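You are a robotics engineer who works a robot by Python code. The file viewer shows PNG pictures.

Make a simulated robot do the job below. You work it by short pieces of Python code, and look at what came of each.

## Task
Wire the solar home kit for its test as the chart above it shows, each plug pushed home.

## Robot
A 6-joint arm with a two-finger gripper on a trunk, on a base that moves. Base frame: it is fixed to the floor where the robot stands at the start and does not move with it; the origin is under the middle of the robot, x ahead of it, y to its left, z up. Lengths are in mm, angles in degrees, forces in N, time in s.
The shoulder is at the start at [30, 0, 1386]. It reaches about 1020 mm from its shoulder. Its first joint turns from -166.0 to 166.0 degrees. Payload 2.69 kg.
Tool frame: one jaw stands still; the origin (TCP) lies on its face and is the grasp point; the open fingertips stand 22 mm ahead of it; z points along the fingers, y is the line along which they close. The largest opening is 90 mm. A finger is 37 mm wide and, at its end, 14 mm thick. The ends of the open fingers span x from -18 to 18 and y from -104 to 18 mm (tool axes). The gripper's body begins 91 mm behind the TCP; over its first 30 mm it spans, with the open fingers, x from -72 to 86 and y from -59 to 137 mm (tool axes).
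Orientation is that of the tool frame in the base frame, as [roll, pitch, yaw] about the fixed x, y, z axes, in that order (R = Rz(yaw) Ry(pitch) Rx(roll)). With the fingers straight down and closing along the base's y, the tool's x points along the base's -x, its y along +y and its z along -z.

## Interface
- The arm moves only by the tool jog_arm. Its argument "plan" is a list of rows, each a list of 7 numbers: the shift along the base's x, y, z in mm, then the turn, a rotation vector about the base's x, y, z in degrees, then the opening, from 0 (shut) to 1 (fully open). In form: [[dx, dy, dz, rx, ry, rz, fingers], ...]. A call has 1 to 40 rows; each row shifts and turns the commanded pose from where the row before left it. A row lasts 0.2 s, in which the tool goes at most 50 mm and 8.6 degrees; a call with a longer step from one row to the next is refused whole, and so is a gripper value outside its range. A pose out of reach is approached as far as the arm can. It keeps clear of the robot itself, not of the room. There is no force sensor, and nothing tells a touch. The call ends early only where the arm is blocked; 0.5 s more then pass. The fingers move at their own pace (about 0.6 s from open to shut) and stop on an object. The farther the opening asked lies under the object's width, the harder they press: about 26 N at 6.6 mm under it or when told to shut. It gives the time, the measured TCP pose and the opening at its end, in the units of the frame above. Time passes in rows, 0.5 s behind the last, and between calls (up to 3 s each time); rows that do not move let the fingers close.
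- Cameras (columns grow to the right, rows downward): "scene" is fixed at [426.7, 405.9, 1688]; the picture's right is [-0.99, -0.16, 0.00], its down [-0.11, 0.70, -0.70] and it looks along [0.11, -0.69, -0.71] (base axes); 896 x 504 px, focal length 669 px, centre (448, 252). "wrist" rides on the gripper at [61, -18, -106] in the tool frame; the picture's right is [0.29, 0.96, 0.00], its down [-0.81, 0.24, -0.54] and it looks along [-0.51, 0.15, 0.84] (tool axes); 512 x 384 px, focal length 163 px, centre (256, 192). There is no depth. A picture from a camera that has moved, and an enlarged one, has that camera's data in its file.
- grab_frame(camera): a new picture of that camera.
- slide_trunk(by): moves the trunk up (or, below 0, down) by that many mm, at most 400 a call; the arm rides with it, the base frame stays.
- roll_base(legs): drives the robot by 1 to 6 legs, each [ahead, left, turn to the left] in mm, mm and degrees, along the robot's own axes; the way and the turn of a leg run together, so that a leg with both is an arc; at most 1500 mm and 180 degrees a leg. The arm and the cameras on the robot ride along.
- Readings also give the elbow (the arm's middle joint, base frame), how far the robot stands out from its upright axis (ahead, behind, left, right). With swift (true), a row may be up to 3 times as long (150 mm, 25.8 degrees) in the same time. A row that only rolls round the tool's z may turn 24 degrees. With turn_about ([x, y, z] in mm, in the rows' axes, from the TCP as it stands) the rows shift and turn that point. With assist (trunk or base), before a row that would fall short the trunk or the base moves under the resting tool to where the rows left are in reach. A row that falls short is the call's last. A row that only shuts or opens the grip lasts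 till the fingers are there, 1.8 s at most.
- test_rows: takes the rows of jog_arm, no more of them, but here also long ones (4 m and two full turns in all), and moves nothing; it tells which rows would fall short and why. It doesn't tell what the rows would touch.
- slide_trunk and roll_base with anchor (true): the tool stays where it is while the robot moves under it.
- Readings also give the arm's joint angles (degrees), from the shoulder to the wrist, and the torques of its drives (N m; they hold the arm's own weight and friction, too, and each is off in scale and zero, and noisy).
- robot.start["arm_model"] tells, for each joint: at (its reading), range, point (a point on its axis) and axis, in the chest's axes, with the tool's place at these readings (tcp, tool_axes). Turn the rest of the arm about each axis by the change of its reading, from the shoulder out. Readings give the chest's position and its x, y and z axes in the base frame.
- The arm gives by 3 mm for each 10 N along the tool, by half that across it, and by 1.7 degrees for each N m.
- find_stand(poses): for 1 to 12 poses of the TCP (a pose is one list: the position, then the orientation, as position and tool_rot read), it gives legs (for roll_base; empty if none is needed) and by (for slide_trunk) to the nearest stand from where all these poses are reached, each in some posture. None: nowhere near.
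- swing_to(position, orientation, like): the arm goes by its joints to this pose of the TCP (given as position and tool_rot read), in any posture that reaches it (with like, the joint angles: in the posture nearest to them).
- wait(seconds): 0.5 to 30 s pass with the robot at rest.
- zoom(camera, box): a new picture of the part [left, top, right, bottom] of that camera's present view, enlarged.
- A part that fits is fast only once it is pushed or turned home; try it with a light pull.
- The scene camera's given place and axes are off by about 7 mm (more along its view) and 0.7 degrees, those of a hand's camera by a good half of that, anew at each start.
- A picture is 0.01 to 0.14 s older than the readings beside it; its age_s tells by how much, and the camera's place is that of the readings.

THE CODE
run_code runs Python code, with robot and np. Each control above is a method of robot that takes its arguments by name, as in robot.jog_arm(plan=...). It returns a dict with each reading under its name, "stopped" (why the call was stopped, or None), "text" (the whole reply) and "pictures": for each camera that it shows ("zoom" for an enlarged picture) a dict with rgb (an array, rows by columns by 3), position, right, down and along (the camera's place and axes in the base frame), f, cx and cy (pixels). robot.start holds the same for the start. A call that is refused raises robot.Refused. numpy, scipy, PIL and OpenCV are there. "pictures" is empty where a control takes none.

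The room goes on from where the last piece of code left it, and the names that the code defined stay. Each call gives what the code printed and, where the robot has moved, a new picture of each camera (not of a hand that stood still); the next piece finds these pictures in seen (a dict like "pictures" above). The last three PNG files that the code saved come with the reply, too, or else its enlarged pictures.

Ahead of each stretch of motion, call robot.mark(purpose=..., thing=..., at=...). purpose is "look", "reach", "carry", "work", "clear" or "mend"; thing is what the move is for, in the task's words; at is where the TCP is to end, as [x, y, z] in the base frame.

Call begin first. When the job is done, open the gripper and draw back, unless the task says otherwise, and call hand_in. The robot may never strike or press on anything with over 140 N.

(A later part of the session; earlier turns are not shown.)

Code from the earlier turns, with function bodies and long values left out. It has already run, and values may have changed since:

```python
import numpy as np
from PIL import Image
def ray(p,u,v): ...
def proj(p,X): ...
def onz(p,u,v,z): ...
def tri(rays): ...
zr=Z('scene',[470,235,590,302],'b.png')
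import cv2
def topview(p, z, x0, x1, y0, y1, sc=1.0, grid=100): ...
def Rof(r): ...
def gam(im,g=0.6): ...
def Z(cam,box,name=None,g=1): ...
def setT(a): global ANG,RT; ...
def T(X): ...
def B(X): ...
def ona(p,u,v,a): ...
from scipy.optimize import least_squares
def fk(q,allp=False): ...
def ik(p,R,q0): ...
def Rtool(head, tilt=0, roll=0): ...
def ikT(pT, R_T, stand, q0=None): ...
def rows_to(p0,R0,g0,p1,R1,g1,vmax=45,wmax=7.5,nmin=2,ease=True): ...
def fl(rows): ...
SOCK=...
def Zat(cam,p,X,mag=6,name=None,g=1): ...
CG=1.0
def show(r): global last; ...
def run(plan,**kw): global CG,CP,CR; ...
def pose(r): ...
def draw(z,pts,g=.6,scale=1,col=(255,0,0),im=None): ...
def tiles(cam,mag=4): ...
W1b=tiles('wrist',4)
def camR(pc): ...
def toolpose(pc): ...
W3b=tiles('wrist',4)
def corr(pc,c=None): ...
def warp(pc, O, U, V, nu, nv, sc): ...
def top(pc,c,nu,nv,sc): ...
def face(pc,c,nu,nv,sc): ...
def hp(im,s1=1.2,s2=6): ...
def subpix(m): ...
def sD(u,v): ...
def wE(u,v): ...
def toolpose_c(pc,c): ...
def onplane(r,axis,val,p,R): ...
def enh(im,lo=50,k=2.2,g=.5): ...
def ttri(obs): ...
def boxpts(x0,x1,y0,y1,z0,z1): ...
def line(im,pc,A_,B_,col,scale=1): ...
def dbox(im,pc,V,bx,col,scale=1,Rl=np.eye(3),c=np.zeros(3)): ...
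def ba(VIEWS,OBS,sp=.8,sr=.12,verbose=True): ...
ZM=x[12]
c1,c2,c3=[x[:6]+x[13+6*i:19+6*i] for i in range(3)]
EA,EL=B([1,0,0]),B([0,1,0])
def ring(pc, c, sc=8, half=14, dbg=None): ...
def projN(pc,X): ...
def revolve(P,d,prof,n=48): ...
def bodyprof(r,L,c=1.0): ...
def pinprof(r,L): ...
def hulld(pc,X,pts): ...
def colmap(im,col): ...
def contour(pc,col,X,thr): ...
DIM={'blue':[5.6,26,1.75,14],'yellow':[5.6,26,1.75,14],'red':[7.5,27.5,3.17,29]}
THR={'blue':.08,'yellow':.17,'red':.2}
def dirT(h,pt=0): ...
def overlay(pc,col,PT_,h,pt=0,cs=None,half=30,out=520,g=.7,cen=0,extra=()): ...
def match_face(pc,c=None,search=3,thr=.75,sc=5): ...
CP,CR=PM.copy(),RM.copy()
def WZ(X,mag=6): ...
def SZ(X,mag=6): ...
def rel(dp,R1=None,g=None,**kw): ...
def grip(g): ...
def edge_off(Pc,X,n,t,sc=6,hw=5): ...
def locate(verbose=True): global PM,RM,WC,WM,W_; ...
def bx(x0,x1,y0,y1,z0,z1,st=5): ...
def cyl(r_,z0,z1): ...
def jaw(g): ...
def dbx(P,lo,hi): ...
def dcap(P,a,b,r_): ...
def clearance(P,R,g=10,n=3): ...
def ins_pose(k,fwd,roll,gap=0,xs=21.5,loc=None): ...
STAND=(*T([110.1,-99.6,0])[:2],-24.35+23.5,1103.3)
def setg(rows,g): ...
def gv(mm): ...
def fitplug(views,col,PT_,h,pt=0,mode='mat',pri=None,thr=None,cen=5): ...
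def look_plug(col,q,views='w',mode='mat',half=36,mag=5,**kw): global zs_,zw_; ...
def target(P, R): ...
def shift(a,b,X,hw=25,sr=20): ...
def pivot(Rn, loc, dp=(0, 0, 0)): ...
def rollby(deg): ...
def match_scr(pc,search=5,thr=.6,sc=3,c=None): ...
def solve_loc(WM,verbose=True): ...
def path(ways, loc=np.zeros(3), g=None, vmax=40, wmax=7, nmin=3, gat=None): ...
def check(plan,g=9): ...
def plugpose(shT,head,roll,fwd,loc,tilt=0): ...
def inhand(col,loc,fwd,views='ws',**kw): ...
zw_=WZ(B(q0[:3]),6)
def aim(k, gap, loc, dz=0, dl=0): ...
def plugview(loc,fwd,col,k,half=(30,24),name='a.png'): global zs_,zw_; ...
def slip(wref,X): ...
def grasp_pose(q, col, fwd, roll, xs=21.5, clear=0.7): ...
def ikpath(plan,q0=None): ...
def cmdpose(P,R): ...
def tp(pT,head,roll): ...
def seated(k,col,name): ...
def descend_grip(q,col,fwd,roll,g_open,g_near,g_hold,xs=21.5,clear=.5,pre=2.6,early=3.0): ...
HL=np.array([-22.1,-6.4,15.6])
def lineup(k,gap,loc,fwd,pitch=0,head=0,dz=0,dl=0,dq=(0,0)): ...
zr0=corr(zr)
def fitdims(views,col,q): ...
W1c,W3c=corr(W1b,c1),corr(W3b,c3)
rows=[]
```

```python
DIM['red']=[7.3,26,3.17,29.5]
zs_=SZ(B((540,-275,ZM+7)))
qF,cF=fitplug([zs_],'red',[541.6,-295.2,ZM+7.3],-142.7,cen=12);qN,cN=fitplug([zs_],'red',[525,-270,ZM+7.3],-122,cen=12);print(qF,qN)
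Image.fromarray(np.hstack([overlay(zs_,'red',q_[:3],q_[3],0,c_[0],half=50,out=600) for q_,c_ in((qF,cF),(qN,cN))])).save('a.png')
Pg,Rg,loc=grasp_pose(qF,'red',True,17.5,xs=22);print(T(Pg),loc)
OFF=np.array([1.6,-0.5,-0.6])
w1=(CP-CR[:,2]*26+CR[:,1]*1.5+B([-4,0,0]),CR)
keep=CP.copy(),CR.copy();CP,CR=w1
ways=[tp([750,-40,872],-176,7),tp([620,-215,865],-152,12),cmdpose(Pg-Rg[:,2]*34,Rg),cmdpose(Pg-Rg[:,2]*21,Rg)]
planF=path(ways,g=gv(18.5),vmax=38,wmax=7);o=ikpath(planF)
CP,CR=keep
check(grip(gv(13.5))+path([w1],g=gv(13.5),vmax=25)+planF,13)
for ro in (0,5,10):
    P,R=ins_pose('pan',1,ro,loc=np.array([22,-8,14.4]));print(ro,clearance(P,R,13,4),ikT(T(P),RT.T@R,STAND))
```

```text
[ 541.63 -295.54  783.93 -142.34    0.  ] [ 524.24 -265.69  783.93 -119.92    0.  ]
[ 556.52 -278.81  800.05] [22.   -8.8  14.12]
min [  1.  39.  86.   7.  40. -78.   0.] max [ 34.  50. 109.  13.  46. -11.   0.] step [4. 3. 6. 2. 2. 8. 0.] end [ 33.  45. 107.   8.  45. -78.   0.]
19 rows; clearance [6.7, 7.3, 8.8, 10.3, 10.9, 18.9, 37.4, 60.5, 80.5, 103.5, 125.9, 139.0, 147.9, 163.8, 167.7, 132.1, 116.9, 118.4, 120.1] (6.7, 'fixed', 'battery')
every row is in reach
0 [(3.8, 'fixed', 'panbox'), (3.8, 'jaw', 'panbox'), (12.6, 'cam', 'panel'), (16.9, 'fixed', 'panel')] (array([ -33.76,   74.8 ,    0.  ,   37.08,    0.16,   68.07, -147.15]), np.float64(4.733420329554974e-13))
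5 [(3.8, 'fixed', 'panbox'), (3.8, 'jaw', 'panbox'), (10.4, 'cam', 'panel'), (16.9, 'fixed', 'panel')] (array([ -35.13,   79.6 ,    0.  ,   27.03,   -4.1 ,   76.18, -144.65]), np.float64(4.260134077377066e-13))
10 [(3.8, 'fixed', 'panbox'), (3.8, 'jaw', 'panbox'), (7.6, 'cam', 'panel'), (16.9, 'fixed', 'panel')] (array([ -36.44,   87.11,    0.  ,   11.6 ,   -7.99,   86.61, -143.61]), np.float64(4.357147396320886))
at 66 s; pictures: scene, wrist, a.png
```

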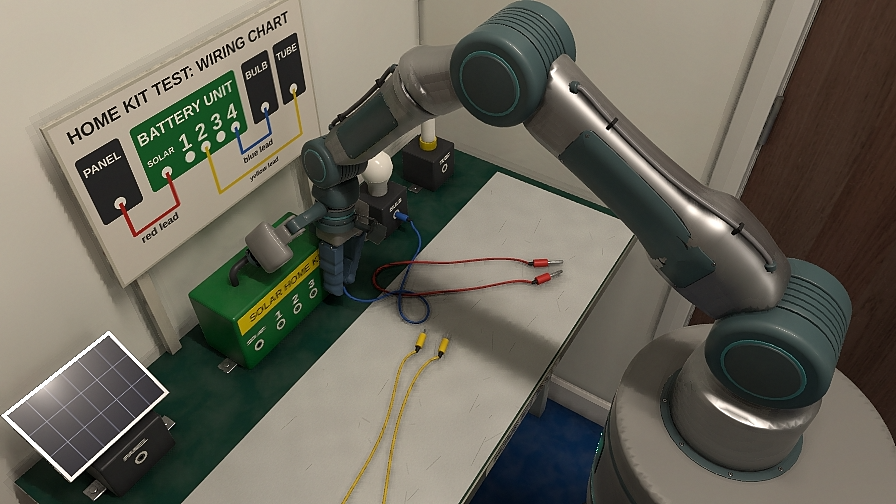

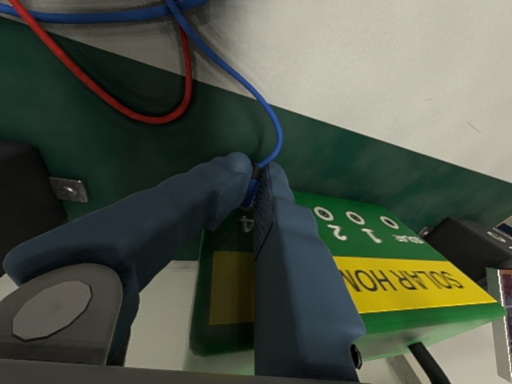

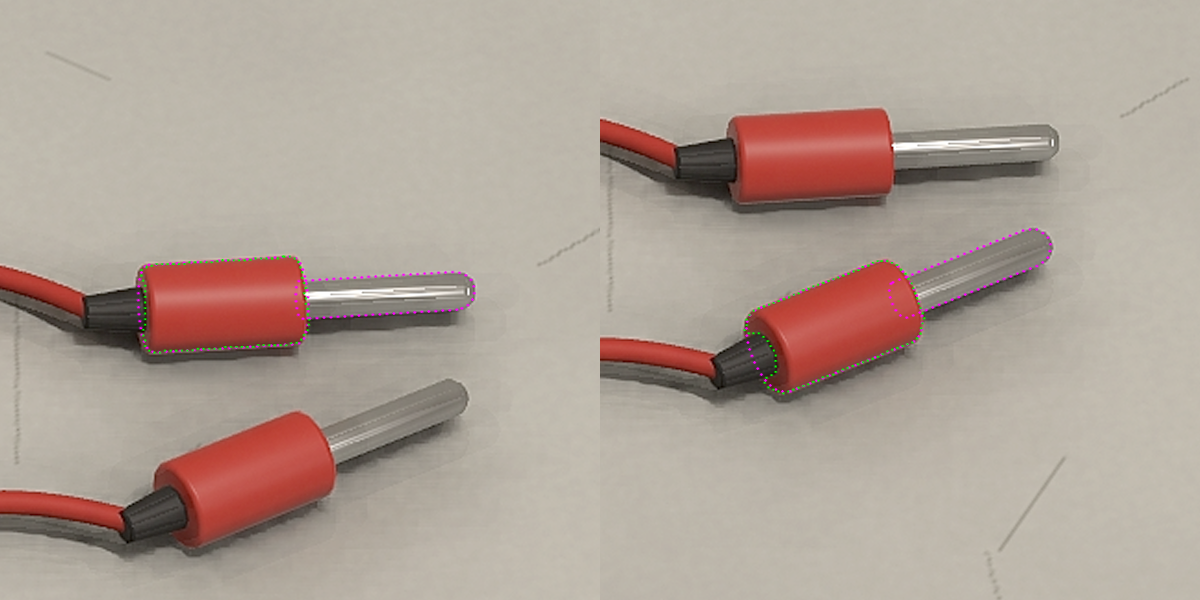

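```python
robot.mark(purpose='clear',thing='blue lead plug in socket 4',at=[float(v) for v in w1[0]])
r=run(grip(gv(13.5))+path([w1],g=gv(13.5),vmax=25))
robot.mark(purpose='reach',thing='red lead plug',at=[float(v) for v in Pg])
r=run(planF);locate()
qq=look_plug('red',qF,views='w',half=40,mag=4)
seated('4','blue','b.png')
```

```text
t 67.5 stop None posT [802.31 -21.24 859.7 ] rot [171.0, 0.3, 156.0] gap 13.0 q [0.4, 49.9, 0.0, 85.1, 12.7, 45.3, -9.9] tau [1.61, -28.06, -0.47, -9.33, 0.1, -0.09, -0.05]
   meas-cmd (bench) [-1.1   0.22  0.61] rot [ 0.    0.1  -0.39]
t 70.8 stop None posT [ 555.88 -286.07  821.4 ] rot [162.4, 0.0, -165.6] gap 17.6 q [33.5, 44.6, 0.0, 107.9, 7.6, 44.5, -78.4] tau [1.43, -24.55, -0.25, -6.23, -0.04, 0.43, -0.21]
   meas-cmd (bench) [-2.9  -2.76  0.72] rot [0.08 0.06 0.24]
located with 13+1+5 marks, med 0.21, d [-0.76  2.21  0.36  0.07 -0.06  0.1 ] sd [0.1  0.12 0.1  0.02 0.02 0.02]
  tool (bench) [ 559.6  -284.78  820.68] vs cmd [ 0.83 -1.47  0.  ] rot vs cmd [-0.02  0.03  0.09] tip height 23.066463577793684
plug [ 542.08 -294.76  783.93 -142.86   -0.  ] in tool [19.94 -8.35 35.91] [1.   0.01 0.  ]
at 71 s; pictures: scene, wrist, a.png, b.png
```

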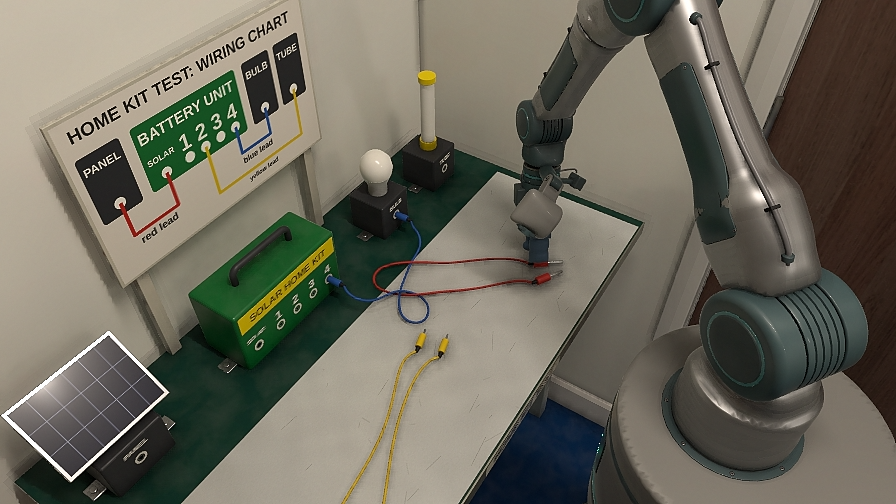

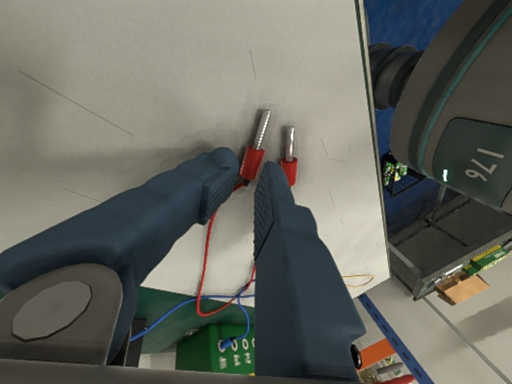

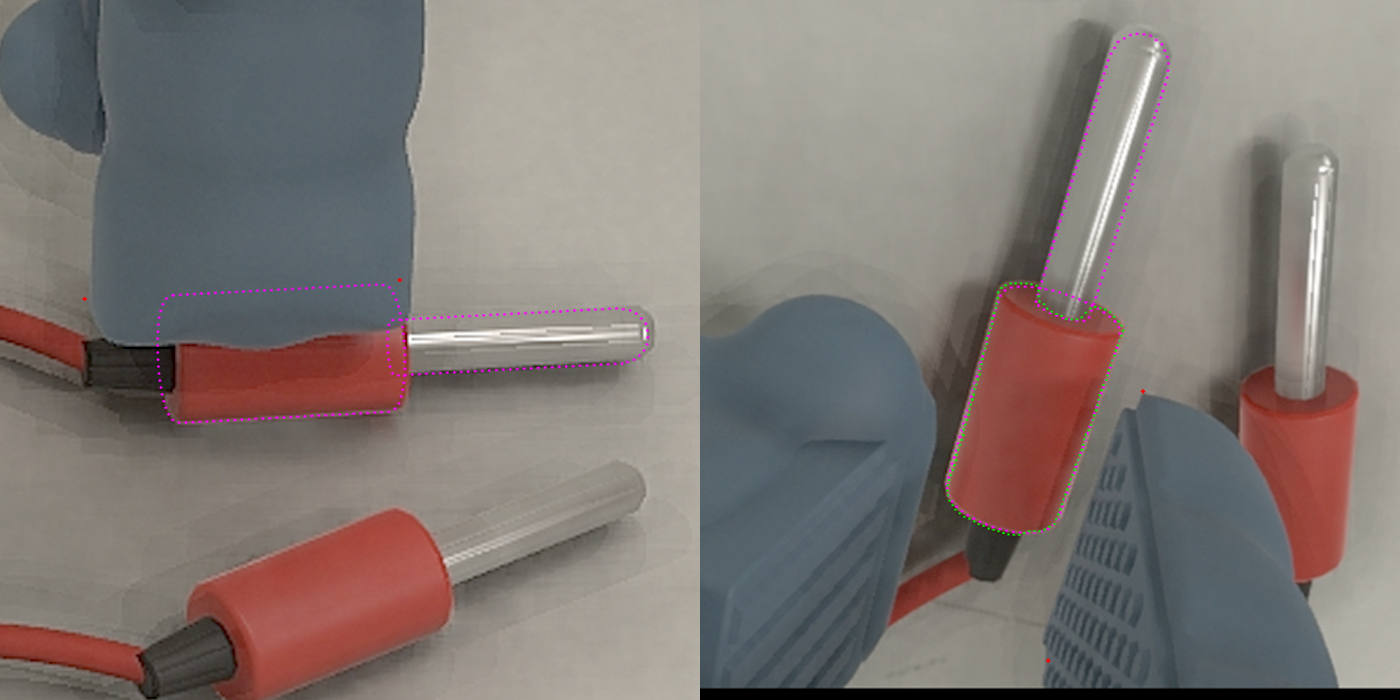

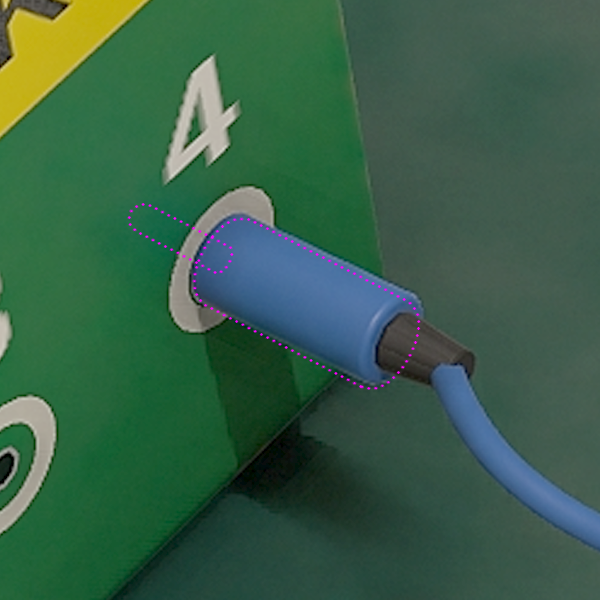

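```python
DIM['red']=[7.3,26,3.17,30]
qq[3]=-142.5
r=run(descend_grip(qq,'red',True,17.5,18.5,14.6,9.2,xs=22,clear=.6,early=2.4,pre=2.2))
if r['finger_gap']>11.5:
    robot.mark(purpose='carry',thing='red lead plug to the PANEL socket',at=[float(v) for v in ins_pose('pan',1,0)[0]])
    r=run(rel([0,0,22],nmin=4))
locate()
HL=np.array([22,-8.1,14.3]);plugview(HL,1,'red','pan',half=(42,36))
```

```text
t 73.9 stop None posT [ 556.17 -279.73  801.6 ] rot [162.1, 0.0, -166.0] gap 12.7 q [33.1, 46.9, 0.0, 108.0, 8.3, 42.3, -78.5] tau [0.96, -22.1, -0.45, -5.44, 0.09, -0.72, -0.09]
   meas-cmd (bench) [-0.08 -3.04  3.75] rot [0.29 0.27 0.09]
t 75.7 stop None posT [ 553.49 -276.32  820.2 ] rot [162.2, 0.0, -166.0] gap 12.7 q [33.0, 44.3, 0.0, 109.0, 8.1, 43.7, -78.1] tau [1.22, -24.65, -0.32, -5.57, -0.02, 0.26, -0.05]
   meas-cmd (bench) [-2.76  0.37  0.35] rot [0.21 0.21 0.09]
located with 13+1+6 marks, med 0.11, d [-1.49  0.22 -0.13  0.12  0.12  0.03] sd [0.09 0.11 0.09 0.02 0.02 0.02]
  tool (bench) [ 557.04 -277.53  819.63] vs cmd [ 0.8  -0.84 -0.22] rot vs cmd [0.07 0.09 0.19] tip height 22.023347601452883
shoulder vs socket [-291.03 -672.01  -12.83] head,pitch [-142.4    -0.01]
at 76 s; pictures: scene, wrist, a.png
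```

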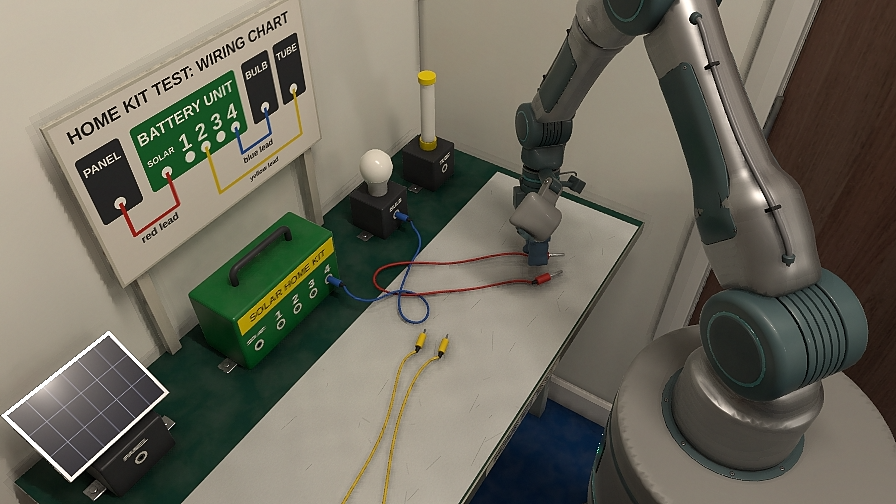

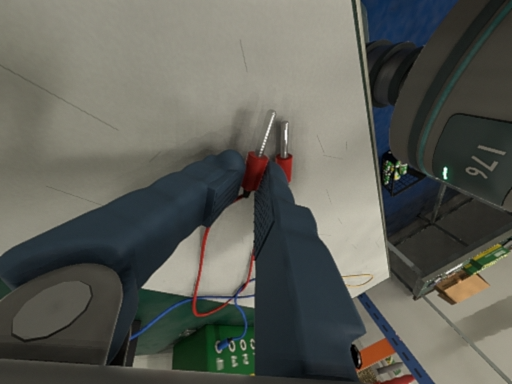

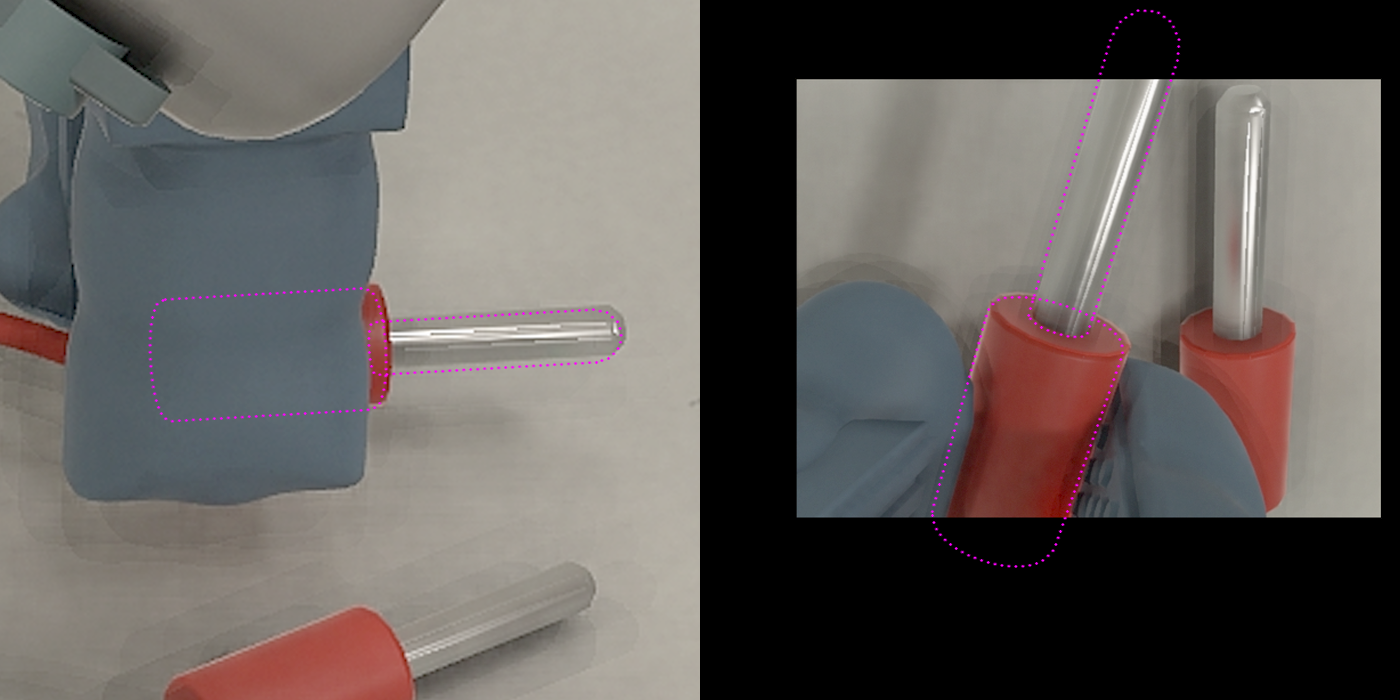

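```python
HL=np.array([22.2,-8.1,13.9]);OFF=np.array([1.3,0.8,-0.4])
ways=[plugpose([575,-270,ZM+80],-125,15,1,HL),plugpose([690,-90,ZM+115],-55,8,1,HL),plugpose([745,170,ZM+85],-5,2,1,HL)]
plan=path(ways,HL,vmax=32,wmax=7);check(plan,13);o=ikpath(plan)
r=run(plan)
def leads(name='c.png',c=(680,40)):
    Image.fromarray(gam(top(corr(tiles('scene',3)),(*c,ZM+3),1500,700,1.7),.8)).save(name)
leads()
```

```text
23 rows; clearance [130.6, 136.6, 147.4, 161.4, 167.0, 153.5, 145.6, 141.3, 138.5, 142.5, 129.6, 117.1, 106.8, 102.7, 99.5, 96.3, 91.5, 85.2, 79.4, 74.5, 70.7, 67.8, 67.0] (67.0, 'cam', 'battery')
every row is in reach
min [ -22.   35.   93.   -6.   43. -152.    0.] max [ 32.  45. 108.   8.  49. -79.   0.] step [3. 2. 2. 2. 2. 4. 0.] end [ -22.   45.   93.   -2.   43. -152.    0.]
t 81.5 stop None posT [722.03 163.9  876.1 ] rot [178.0, 0.0, -28.8] gap 12.7 q [-22.4, 44.1, 0.0, 93.6, -2.7, 43.0, -151.3] tau [1.56, -26.44, -0.32, -8.3, -0.2, -0.11, -0.04]
   meas-cmd (bench) [-0.19 -0.45  0.29] rot [ 0.   0.  -0.3]
at 81 s; pictures: scene, wrist, c.png
```

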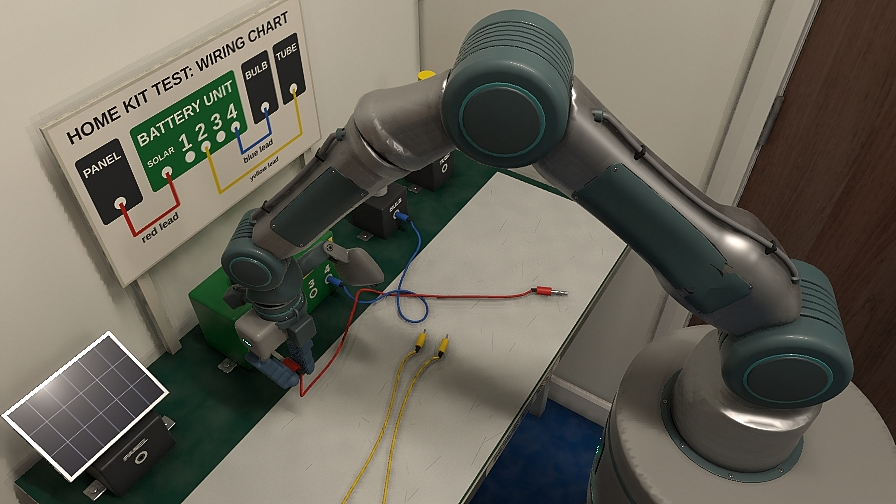

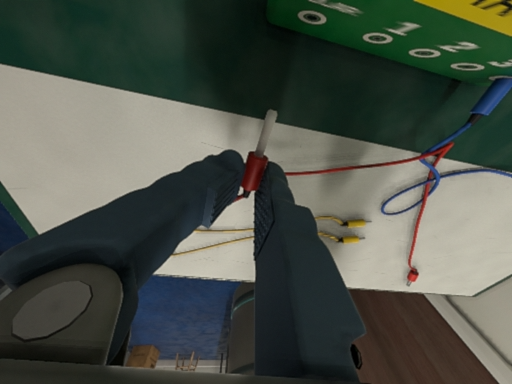

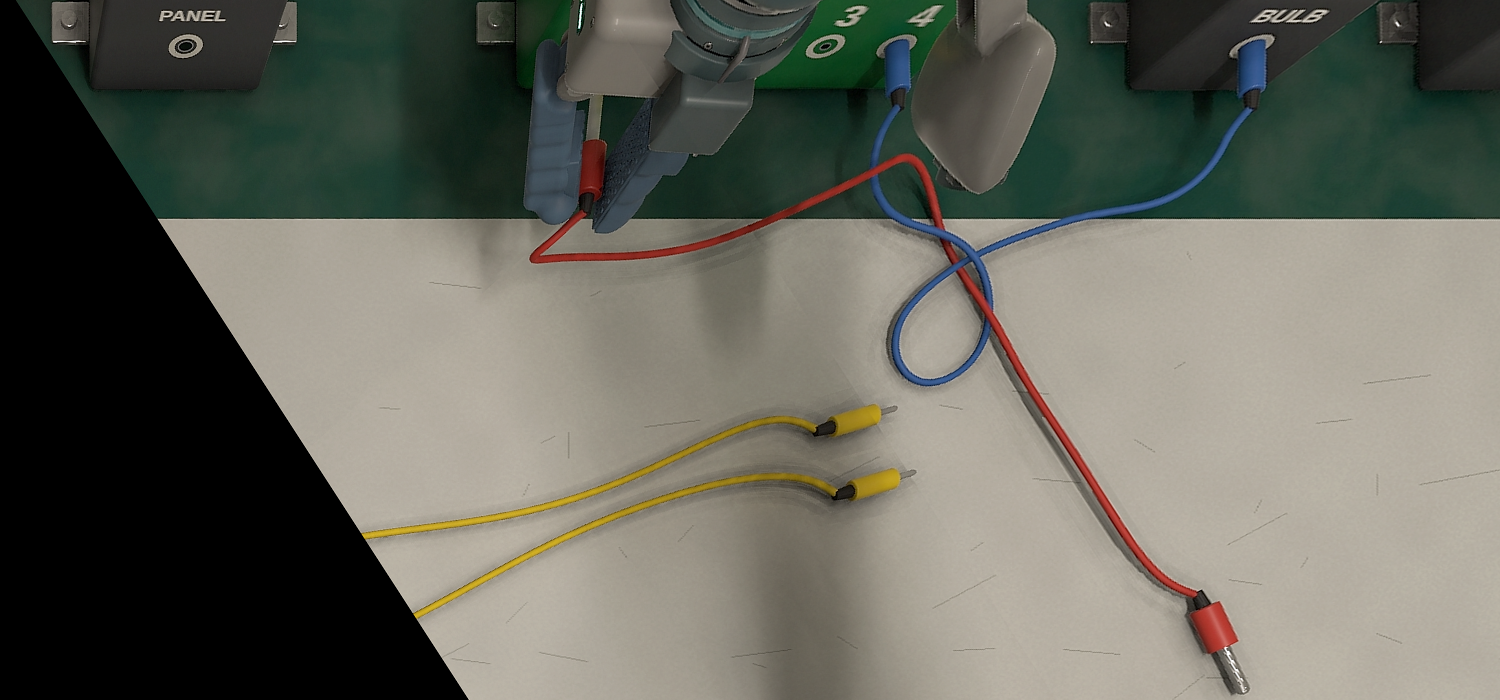

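```python
pre=SOCK['pan']-[30+12,0,0]
ways=[plugpose([765,340,ZM+52],-1,0,1,HL),plugpose(pre-[10,2,0],0,0,1,HL),plugpose(pre,0,0,1,HL)]
ways=[cmdpose(*w) for w in ways]
plan=path(ways,HL,vmax=22,wmax=7);check(plan,13)
r=run(plan+grip(CG));locate();leads()
def plugview(loc,fwd,col,k,half=(30,24),name='a.png',cen=-3,mag=6):
    global zw_,zs_
    q0=inhand(col,loc,fwd);print('shoulder vs socket',np.array(q0[:3])-SOCK[k],'head,pitch',np.round(q0[3:],2))
    X=B(q0[:3])+dirT(q0[3])*cen;zw_=WZ(X,mag);zs_=SZ(X)
    Image.fromarray(np.hstack([overlay(v,col,q0[:3],q0[3],q0[4],None,half=hh,out=700,cen=cen,extra=[B(SOCK[k])],g=.55) for v,hh in zip((zs_,zw_),half)])).save(name)
plugview(HL,1,'red','pan',half=(45,40),cen=14,mag=4)
```

```text
13 rows; clearance [67.0, 66.8, 67.5, 74.2, 85.7, 87.7, 82.4, 76.3, 69.0, 58.9, 49.3, 44.5, 42.3] (42.3, 'cam', 'panel')
every row is in reach
t 84.3 stop None posT [767.11 367.68 831.1 ] rot [-180.0, 0.0, -23.8] gap 12.7 q [-35.6, 65.2, 0.0, 56.9, -0.1, 57.7, -144.9] tau [0.99, -32.97, -0.47, -10.22, 0.06, -0.26, -0.11]
   meas-cmd (bench) [-0.11 -1.79  0.43] rot [ 0.   0.  -0.3]
located with 18+0+10 marks, med 0.14, d [ 0.37 -0.83 -1.16  0.06  0.1  -0.02] sd [0.2  0.13 0.28 0.03 0.02 0.02]
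  tool (bench) [768.52 368.52 829.72] vs cmd [ 1.3  -0.95 -0.95] rot vs cmd [ 0.07 -0.   -0.17] tip height 31.083285349184735
shoulder vs socket [-41.97  -1.8   -0.54] head,pitch [-0.17  0.  ]
at 84 s; pictures: scene, wrist, c.png, a.png
```

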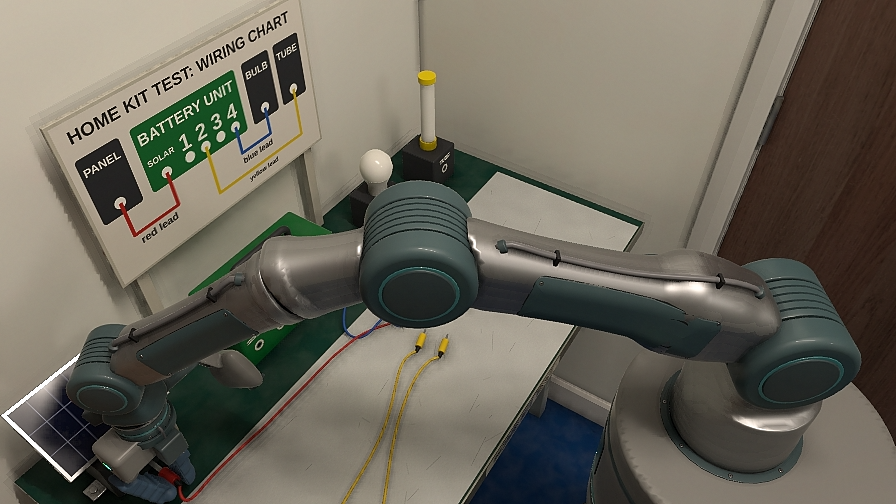

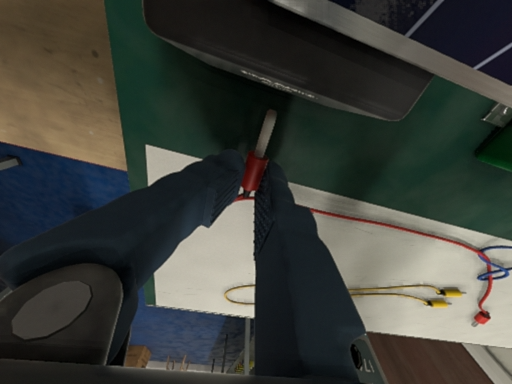

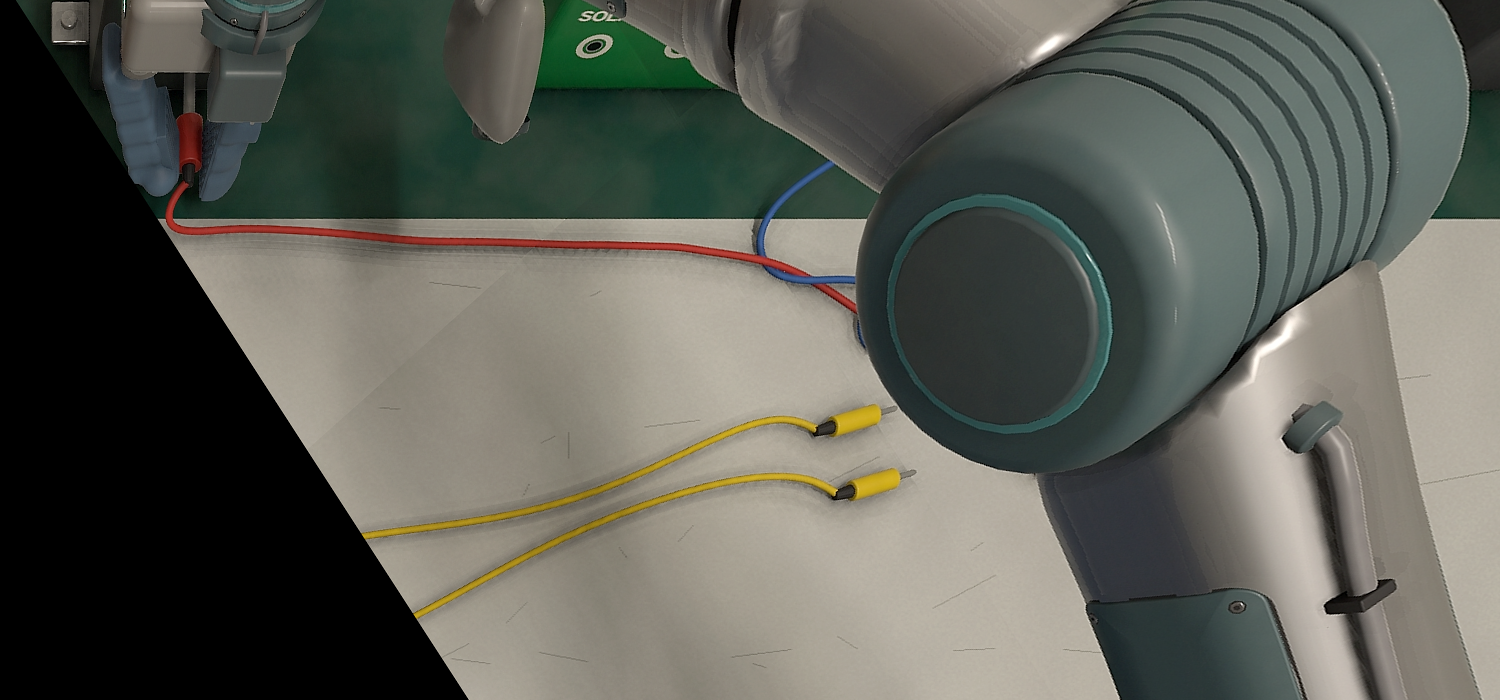

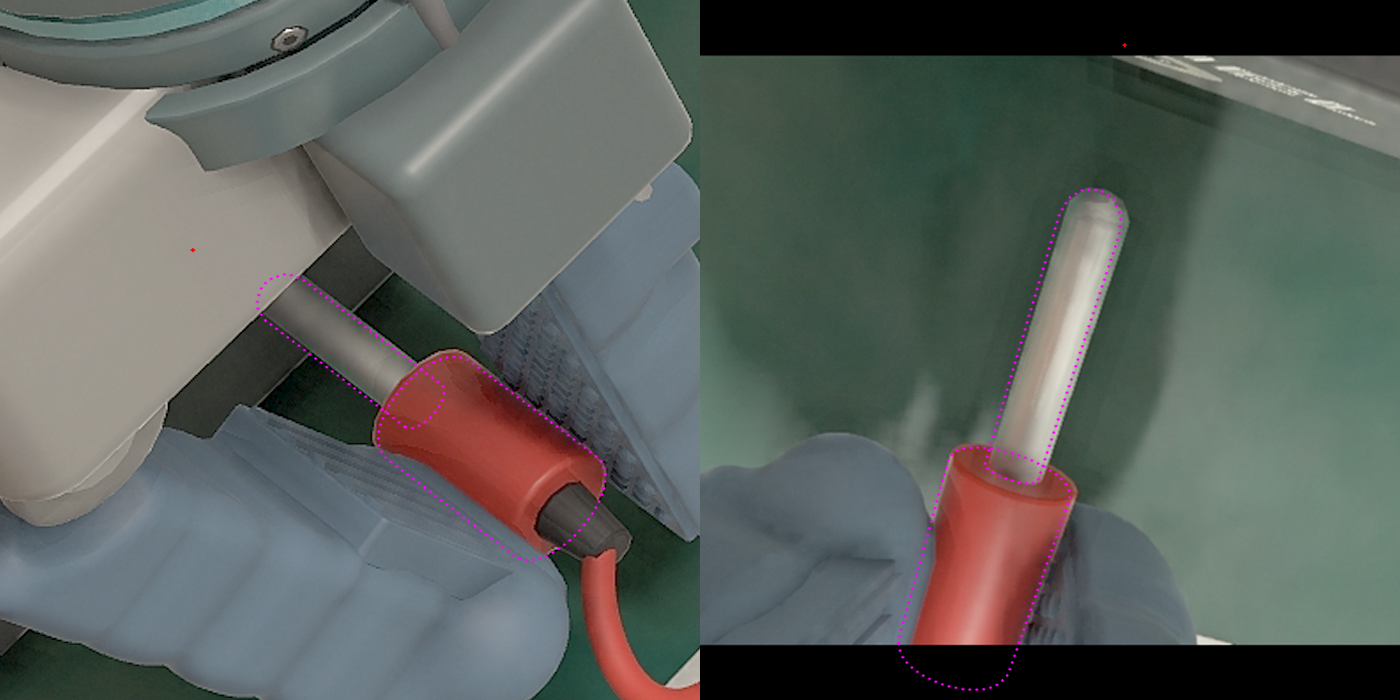

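```python
HL=np.array([22.5,-7.9,13.8])
robot.mark(purpose='work',thing='red lead plug into the PANEL socket',at=[float(v) for v in PM+aim('pan',0,HL)])
Pn,Rn=lineup('pan',32,HL,1,pitch=.15,head=.1)
plan=rows_to(CP,CR,CG,Pn,Rn,CG,nmin=3)+rows_to(Pn,Rn,CG,Pn+EA*4,Rn,CG,nmin=2,ease=False)
r=run(plan);locate();plugview(HL,1,'red','pan',half=(36,40),cen=14,mag=4)
```

```text
t 85.8 stop None posT [780.56 370.36 831.8 ] rot [180.0, 0.0, -23.2] gap 12.7 q [-35.2, 67.5, 0.0, 51.8, -0.1, 60.6, -145.9] tau [1.65, -32.88, -0.19, -10.51, 0.0, -0.08, -0.17]
   meas-cmd (bench) [-0.34 -1.    0.75] rot [-0.    0.15  0.03]
located with 17+0+12 marks, med 0.14, d [ 3.03 -0.26 -0.43  0.12 -0.03  0.06] sd [0.2  0.13 0.26 0.03 0.02 0.01]
  tool (bench) [782.69 371.16 831.41] vs cmd [ 1.8  -0.2   0.35] rot vs cmd [0.02 0.12 0.09] tip height 32.772222274113574
shoulder vs socket [-27.57   0.83   1.25] head,pitch [0.36 0.02]
at 86 s; pictures: scene, wrist, a.png
```

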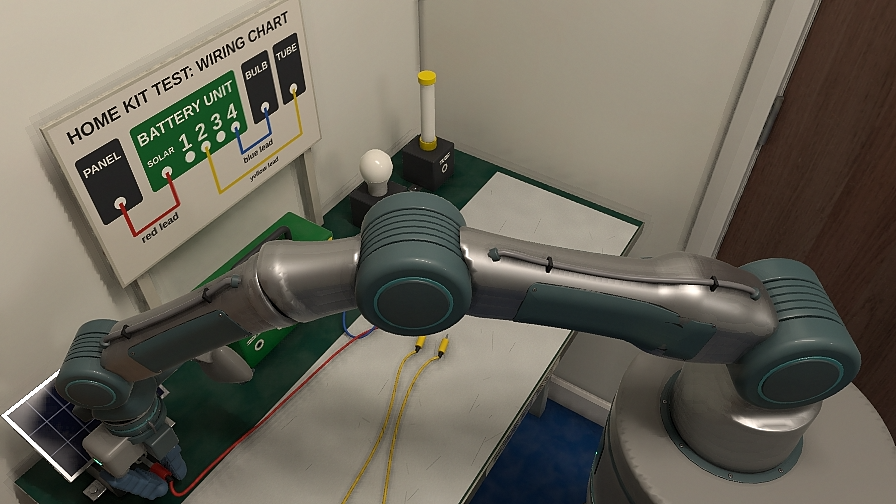

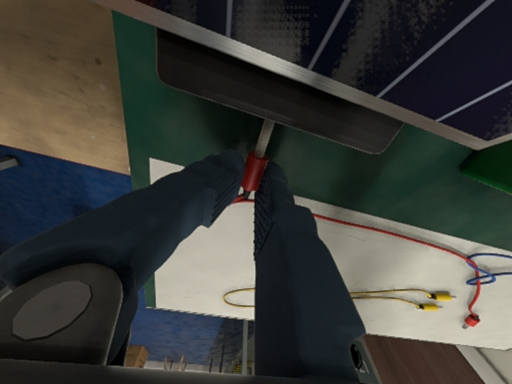

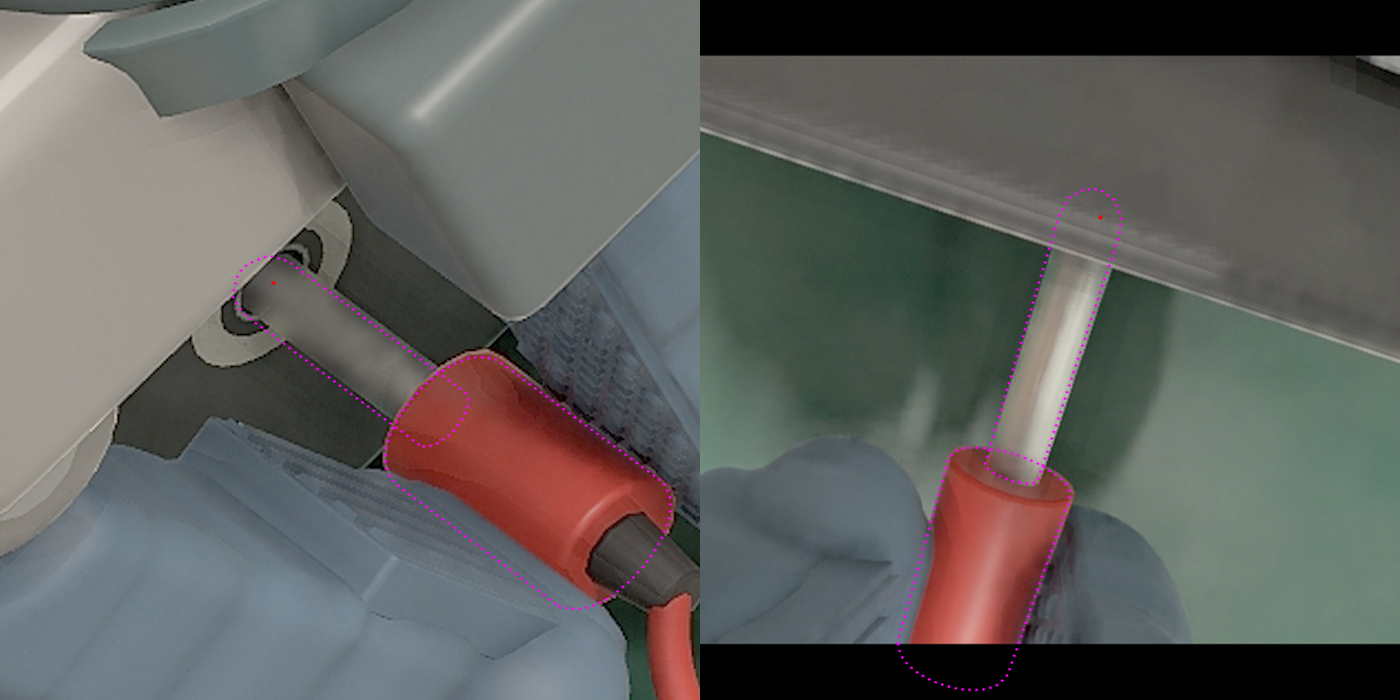

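```python
plan=[[*B([1.5,-0.4,-0.6]),0,0,0,CG]]+rel(B([22,0,0]),nmin=6,ease=False)
r=run(plan);locate();plugview(HL,1,'red','pan',half=(36,40),cen=0,mag=4)
```

```text
t 87.6 stop None posT [800.68 369.73 831.7 ] rot [179.8, 0.3, -23.2] gap 12.7 q [-34.2, 71.8, 0.0, 42.9, 0.0, 65.4, -147.0] tau [4.76, -33.84, -0.39, -12.26, -1.06, -1.98, -0.11]
   meas-cmd (bench) [-3.72 -1.23  1.25] rot [-0.2   0.45  0.03]
located with 14+0+6 marks, med 0.16, d [ 1.51 -1.47 -0.14 -0.02  0.07 -0.05] sd [0.28 0.18 0.34 0.03 0.02 0.02]
  tool (bench) [803.28 370.45 830.38] vs cmd [-1.11 -0.52 -0.07] rot vs cmd [-0.03  0.37  0.16] tip height 31.74622732057253
shoulder vs socket [-7.05  0.14  0.12] head,pitch [ 0.43 -0.22]
at 88 s; pictures: scene, wrist, a.png
```

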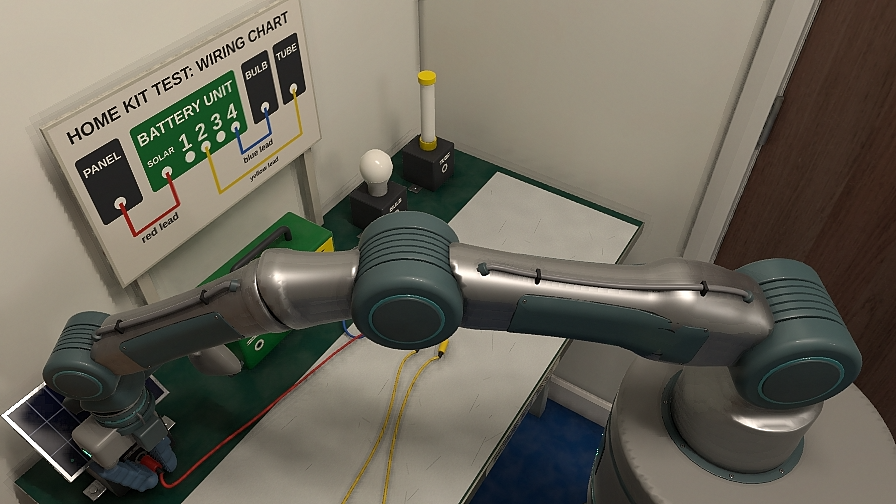

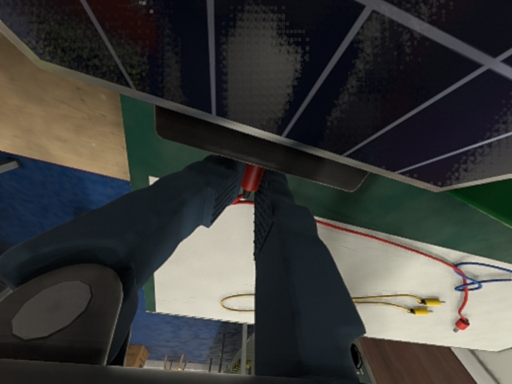

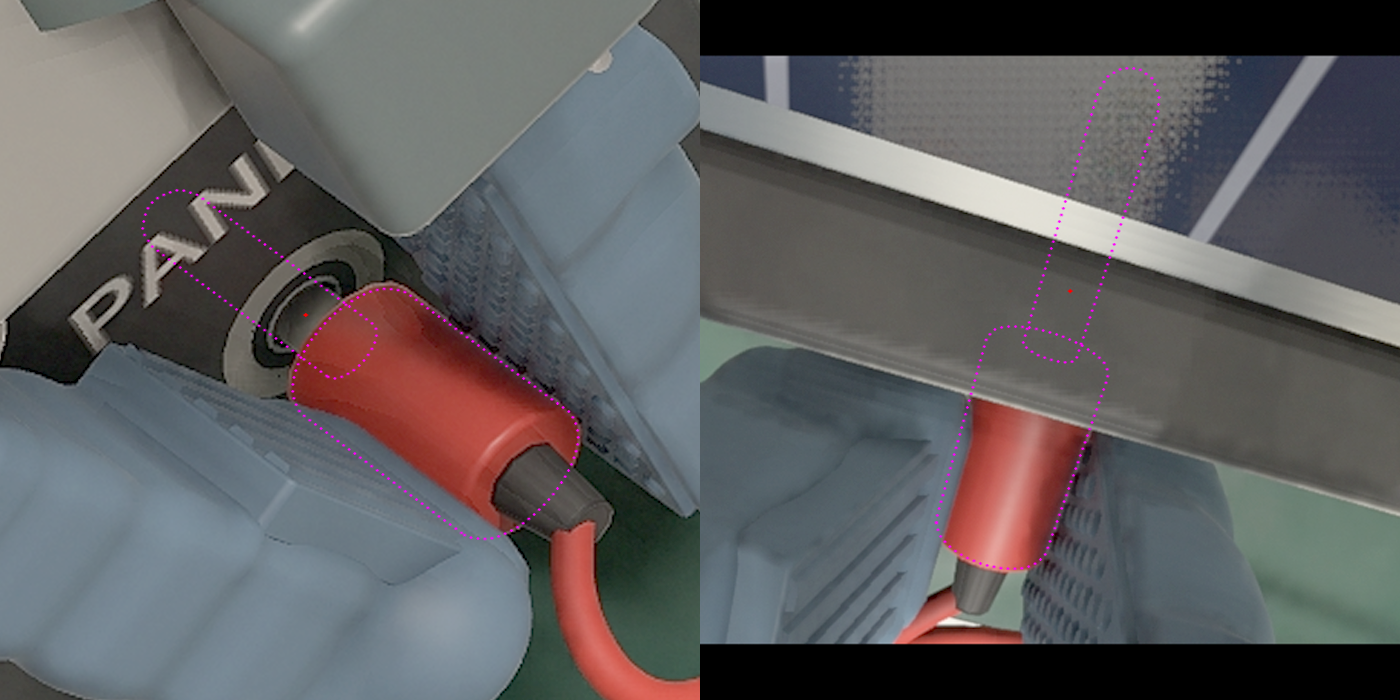

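```python
r=run(rel(B([9.6,0,0]),nmin=4));locate();plugview(HL,1,'red','pan',half=(30,30),cen=-8,mag=5)
```

```text
t 88.8 stop None posT [807.93 368.85 831.6 ] rot [179.7, 0.5, -23.2] gap 12.7 q [-33.8, 74.5, 0.0, 37.2, 0.1, 68.8, -147.3] tau [7.29, -36.11, -0.58, -15.53, -1.77, -4.61, -0.13]
   meas-cmd (bench) [-6.06 -2.11  1.15] rot [-0.3   0.65  0.03]
located with 13+0+5 marks, med 0.15, d [ 1.93 -0.58 -0.97  0.05  0.08 -0.02] sd [0.35 0.2  0.42 0.03 0.02 0.02]
  tool (bench) [810.95 370.72 830.68] vs cmd [-3.04 -0.25  0.22] rot vs cmd [-0.19  0.72  0.09] tip height 32.04357670052639
shoulder vs socket [0.54 0.34 0.26] head,pitch [ 0.36 -0.58]
at 89 s; pictures: scene, wrist, a.png
```

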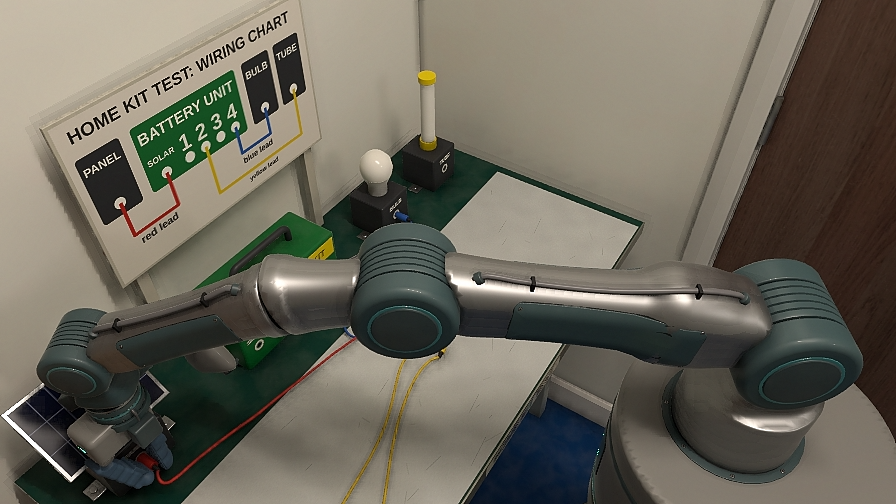

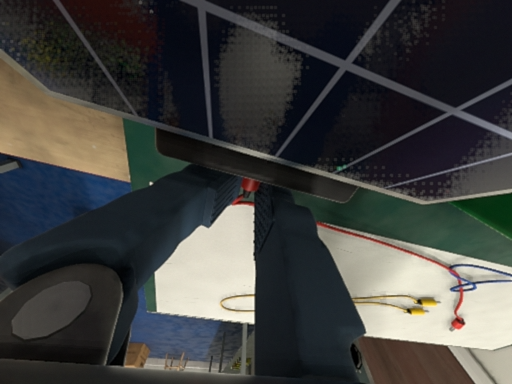

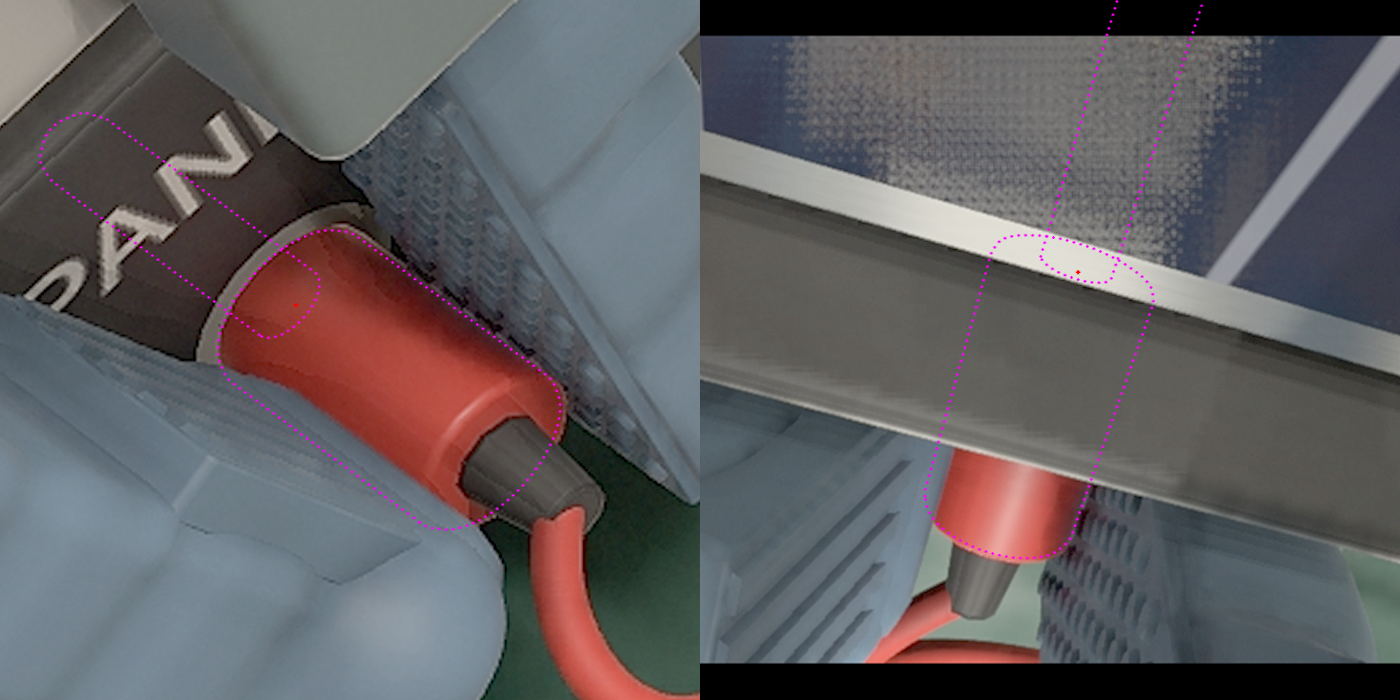

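```python
r=run(rel(B([-6.5,0,0]),nmin=3));locate();plugview(HL,1,'red','pan',half=(30,30),cen=-8,mag=5)
Wc=corr(WM,WC);Wn=corr(W_,WC)
X=T(onz(Wn,458,324,ZM+7.3));print(X)
zN=WZ(B(X)+EA*30,5);Image.fromarray(cv2.resize(gam(zN['rgb'],.8),None,fx=2,fy=2,interpolation=cv2.INTER_CUBIC)).save('b.png')
Image.fromarray(gam(top(Wc,(680,-50,ZM+5),900,800,3),.8)).save('c.png')
```

```text
t 89.6 stop None posT [807.88 368.72 831.4 ] rot [179.9, 0.2, -23.2] gap 12.7 q [-33.9, 73.0, 0.0, 40.1, 0.1, 66.9, -147.3] tau [2.67, -33.9, -0.28, -11.64, -0.58, -0.58, -0.03]
   meas-cmd (bench) [ 0.38 -2.24  0.95] rot [-0.1   0.35  0.03]
located with 13+0+4 marks, med 0.22, d [ 1.19 -1.18 -1.41  0.05  0.06 -0.1 ] sd [0.43 0.21 0.43 0.03 0.03 0.02]
  tool (bench) [810.84 370.74 830.42] vs cmd [ 3.35 -0.22 -0.03] rot vs cmd [0.1  0.43 0.13] tip height 31.788226763938155
shoulder vs socket [0.5  0.45 0.16] head,pitch [ 0.4  -0.28]
[ 585.28 -153.96  783.93]
at 90 s; pictures: scene, wrist, a.png, b.png, c.png
```

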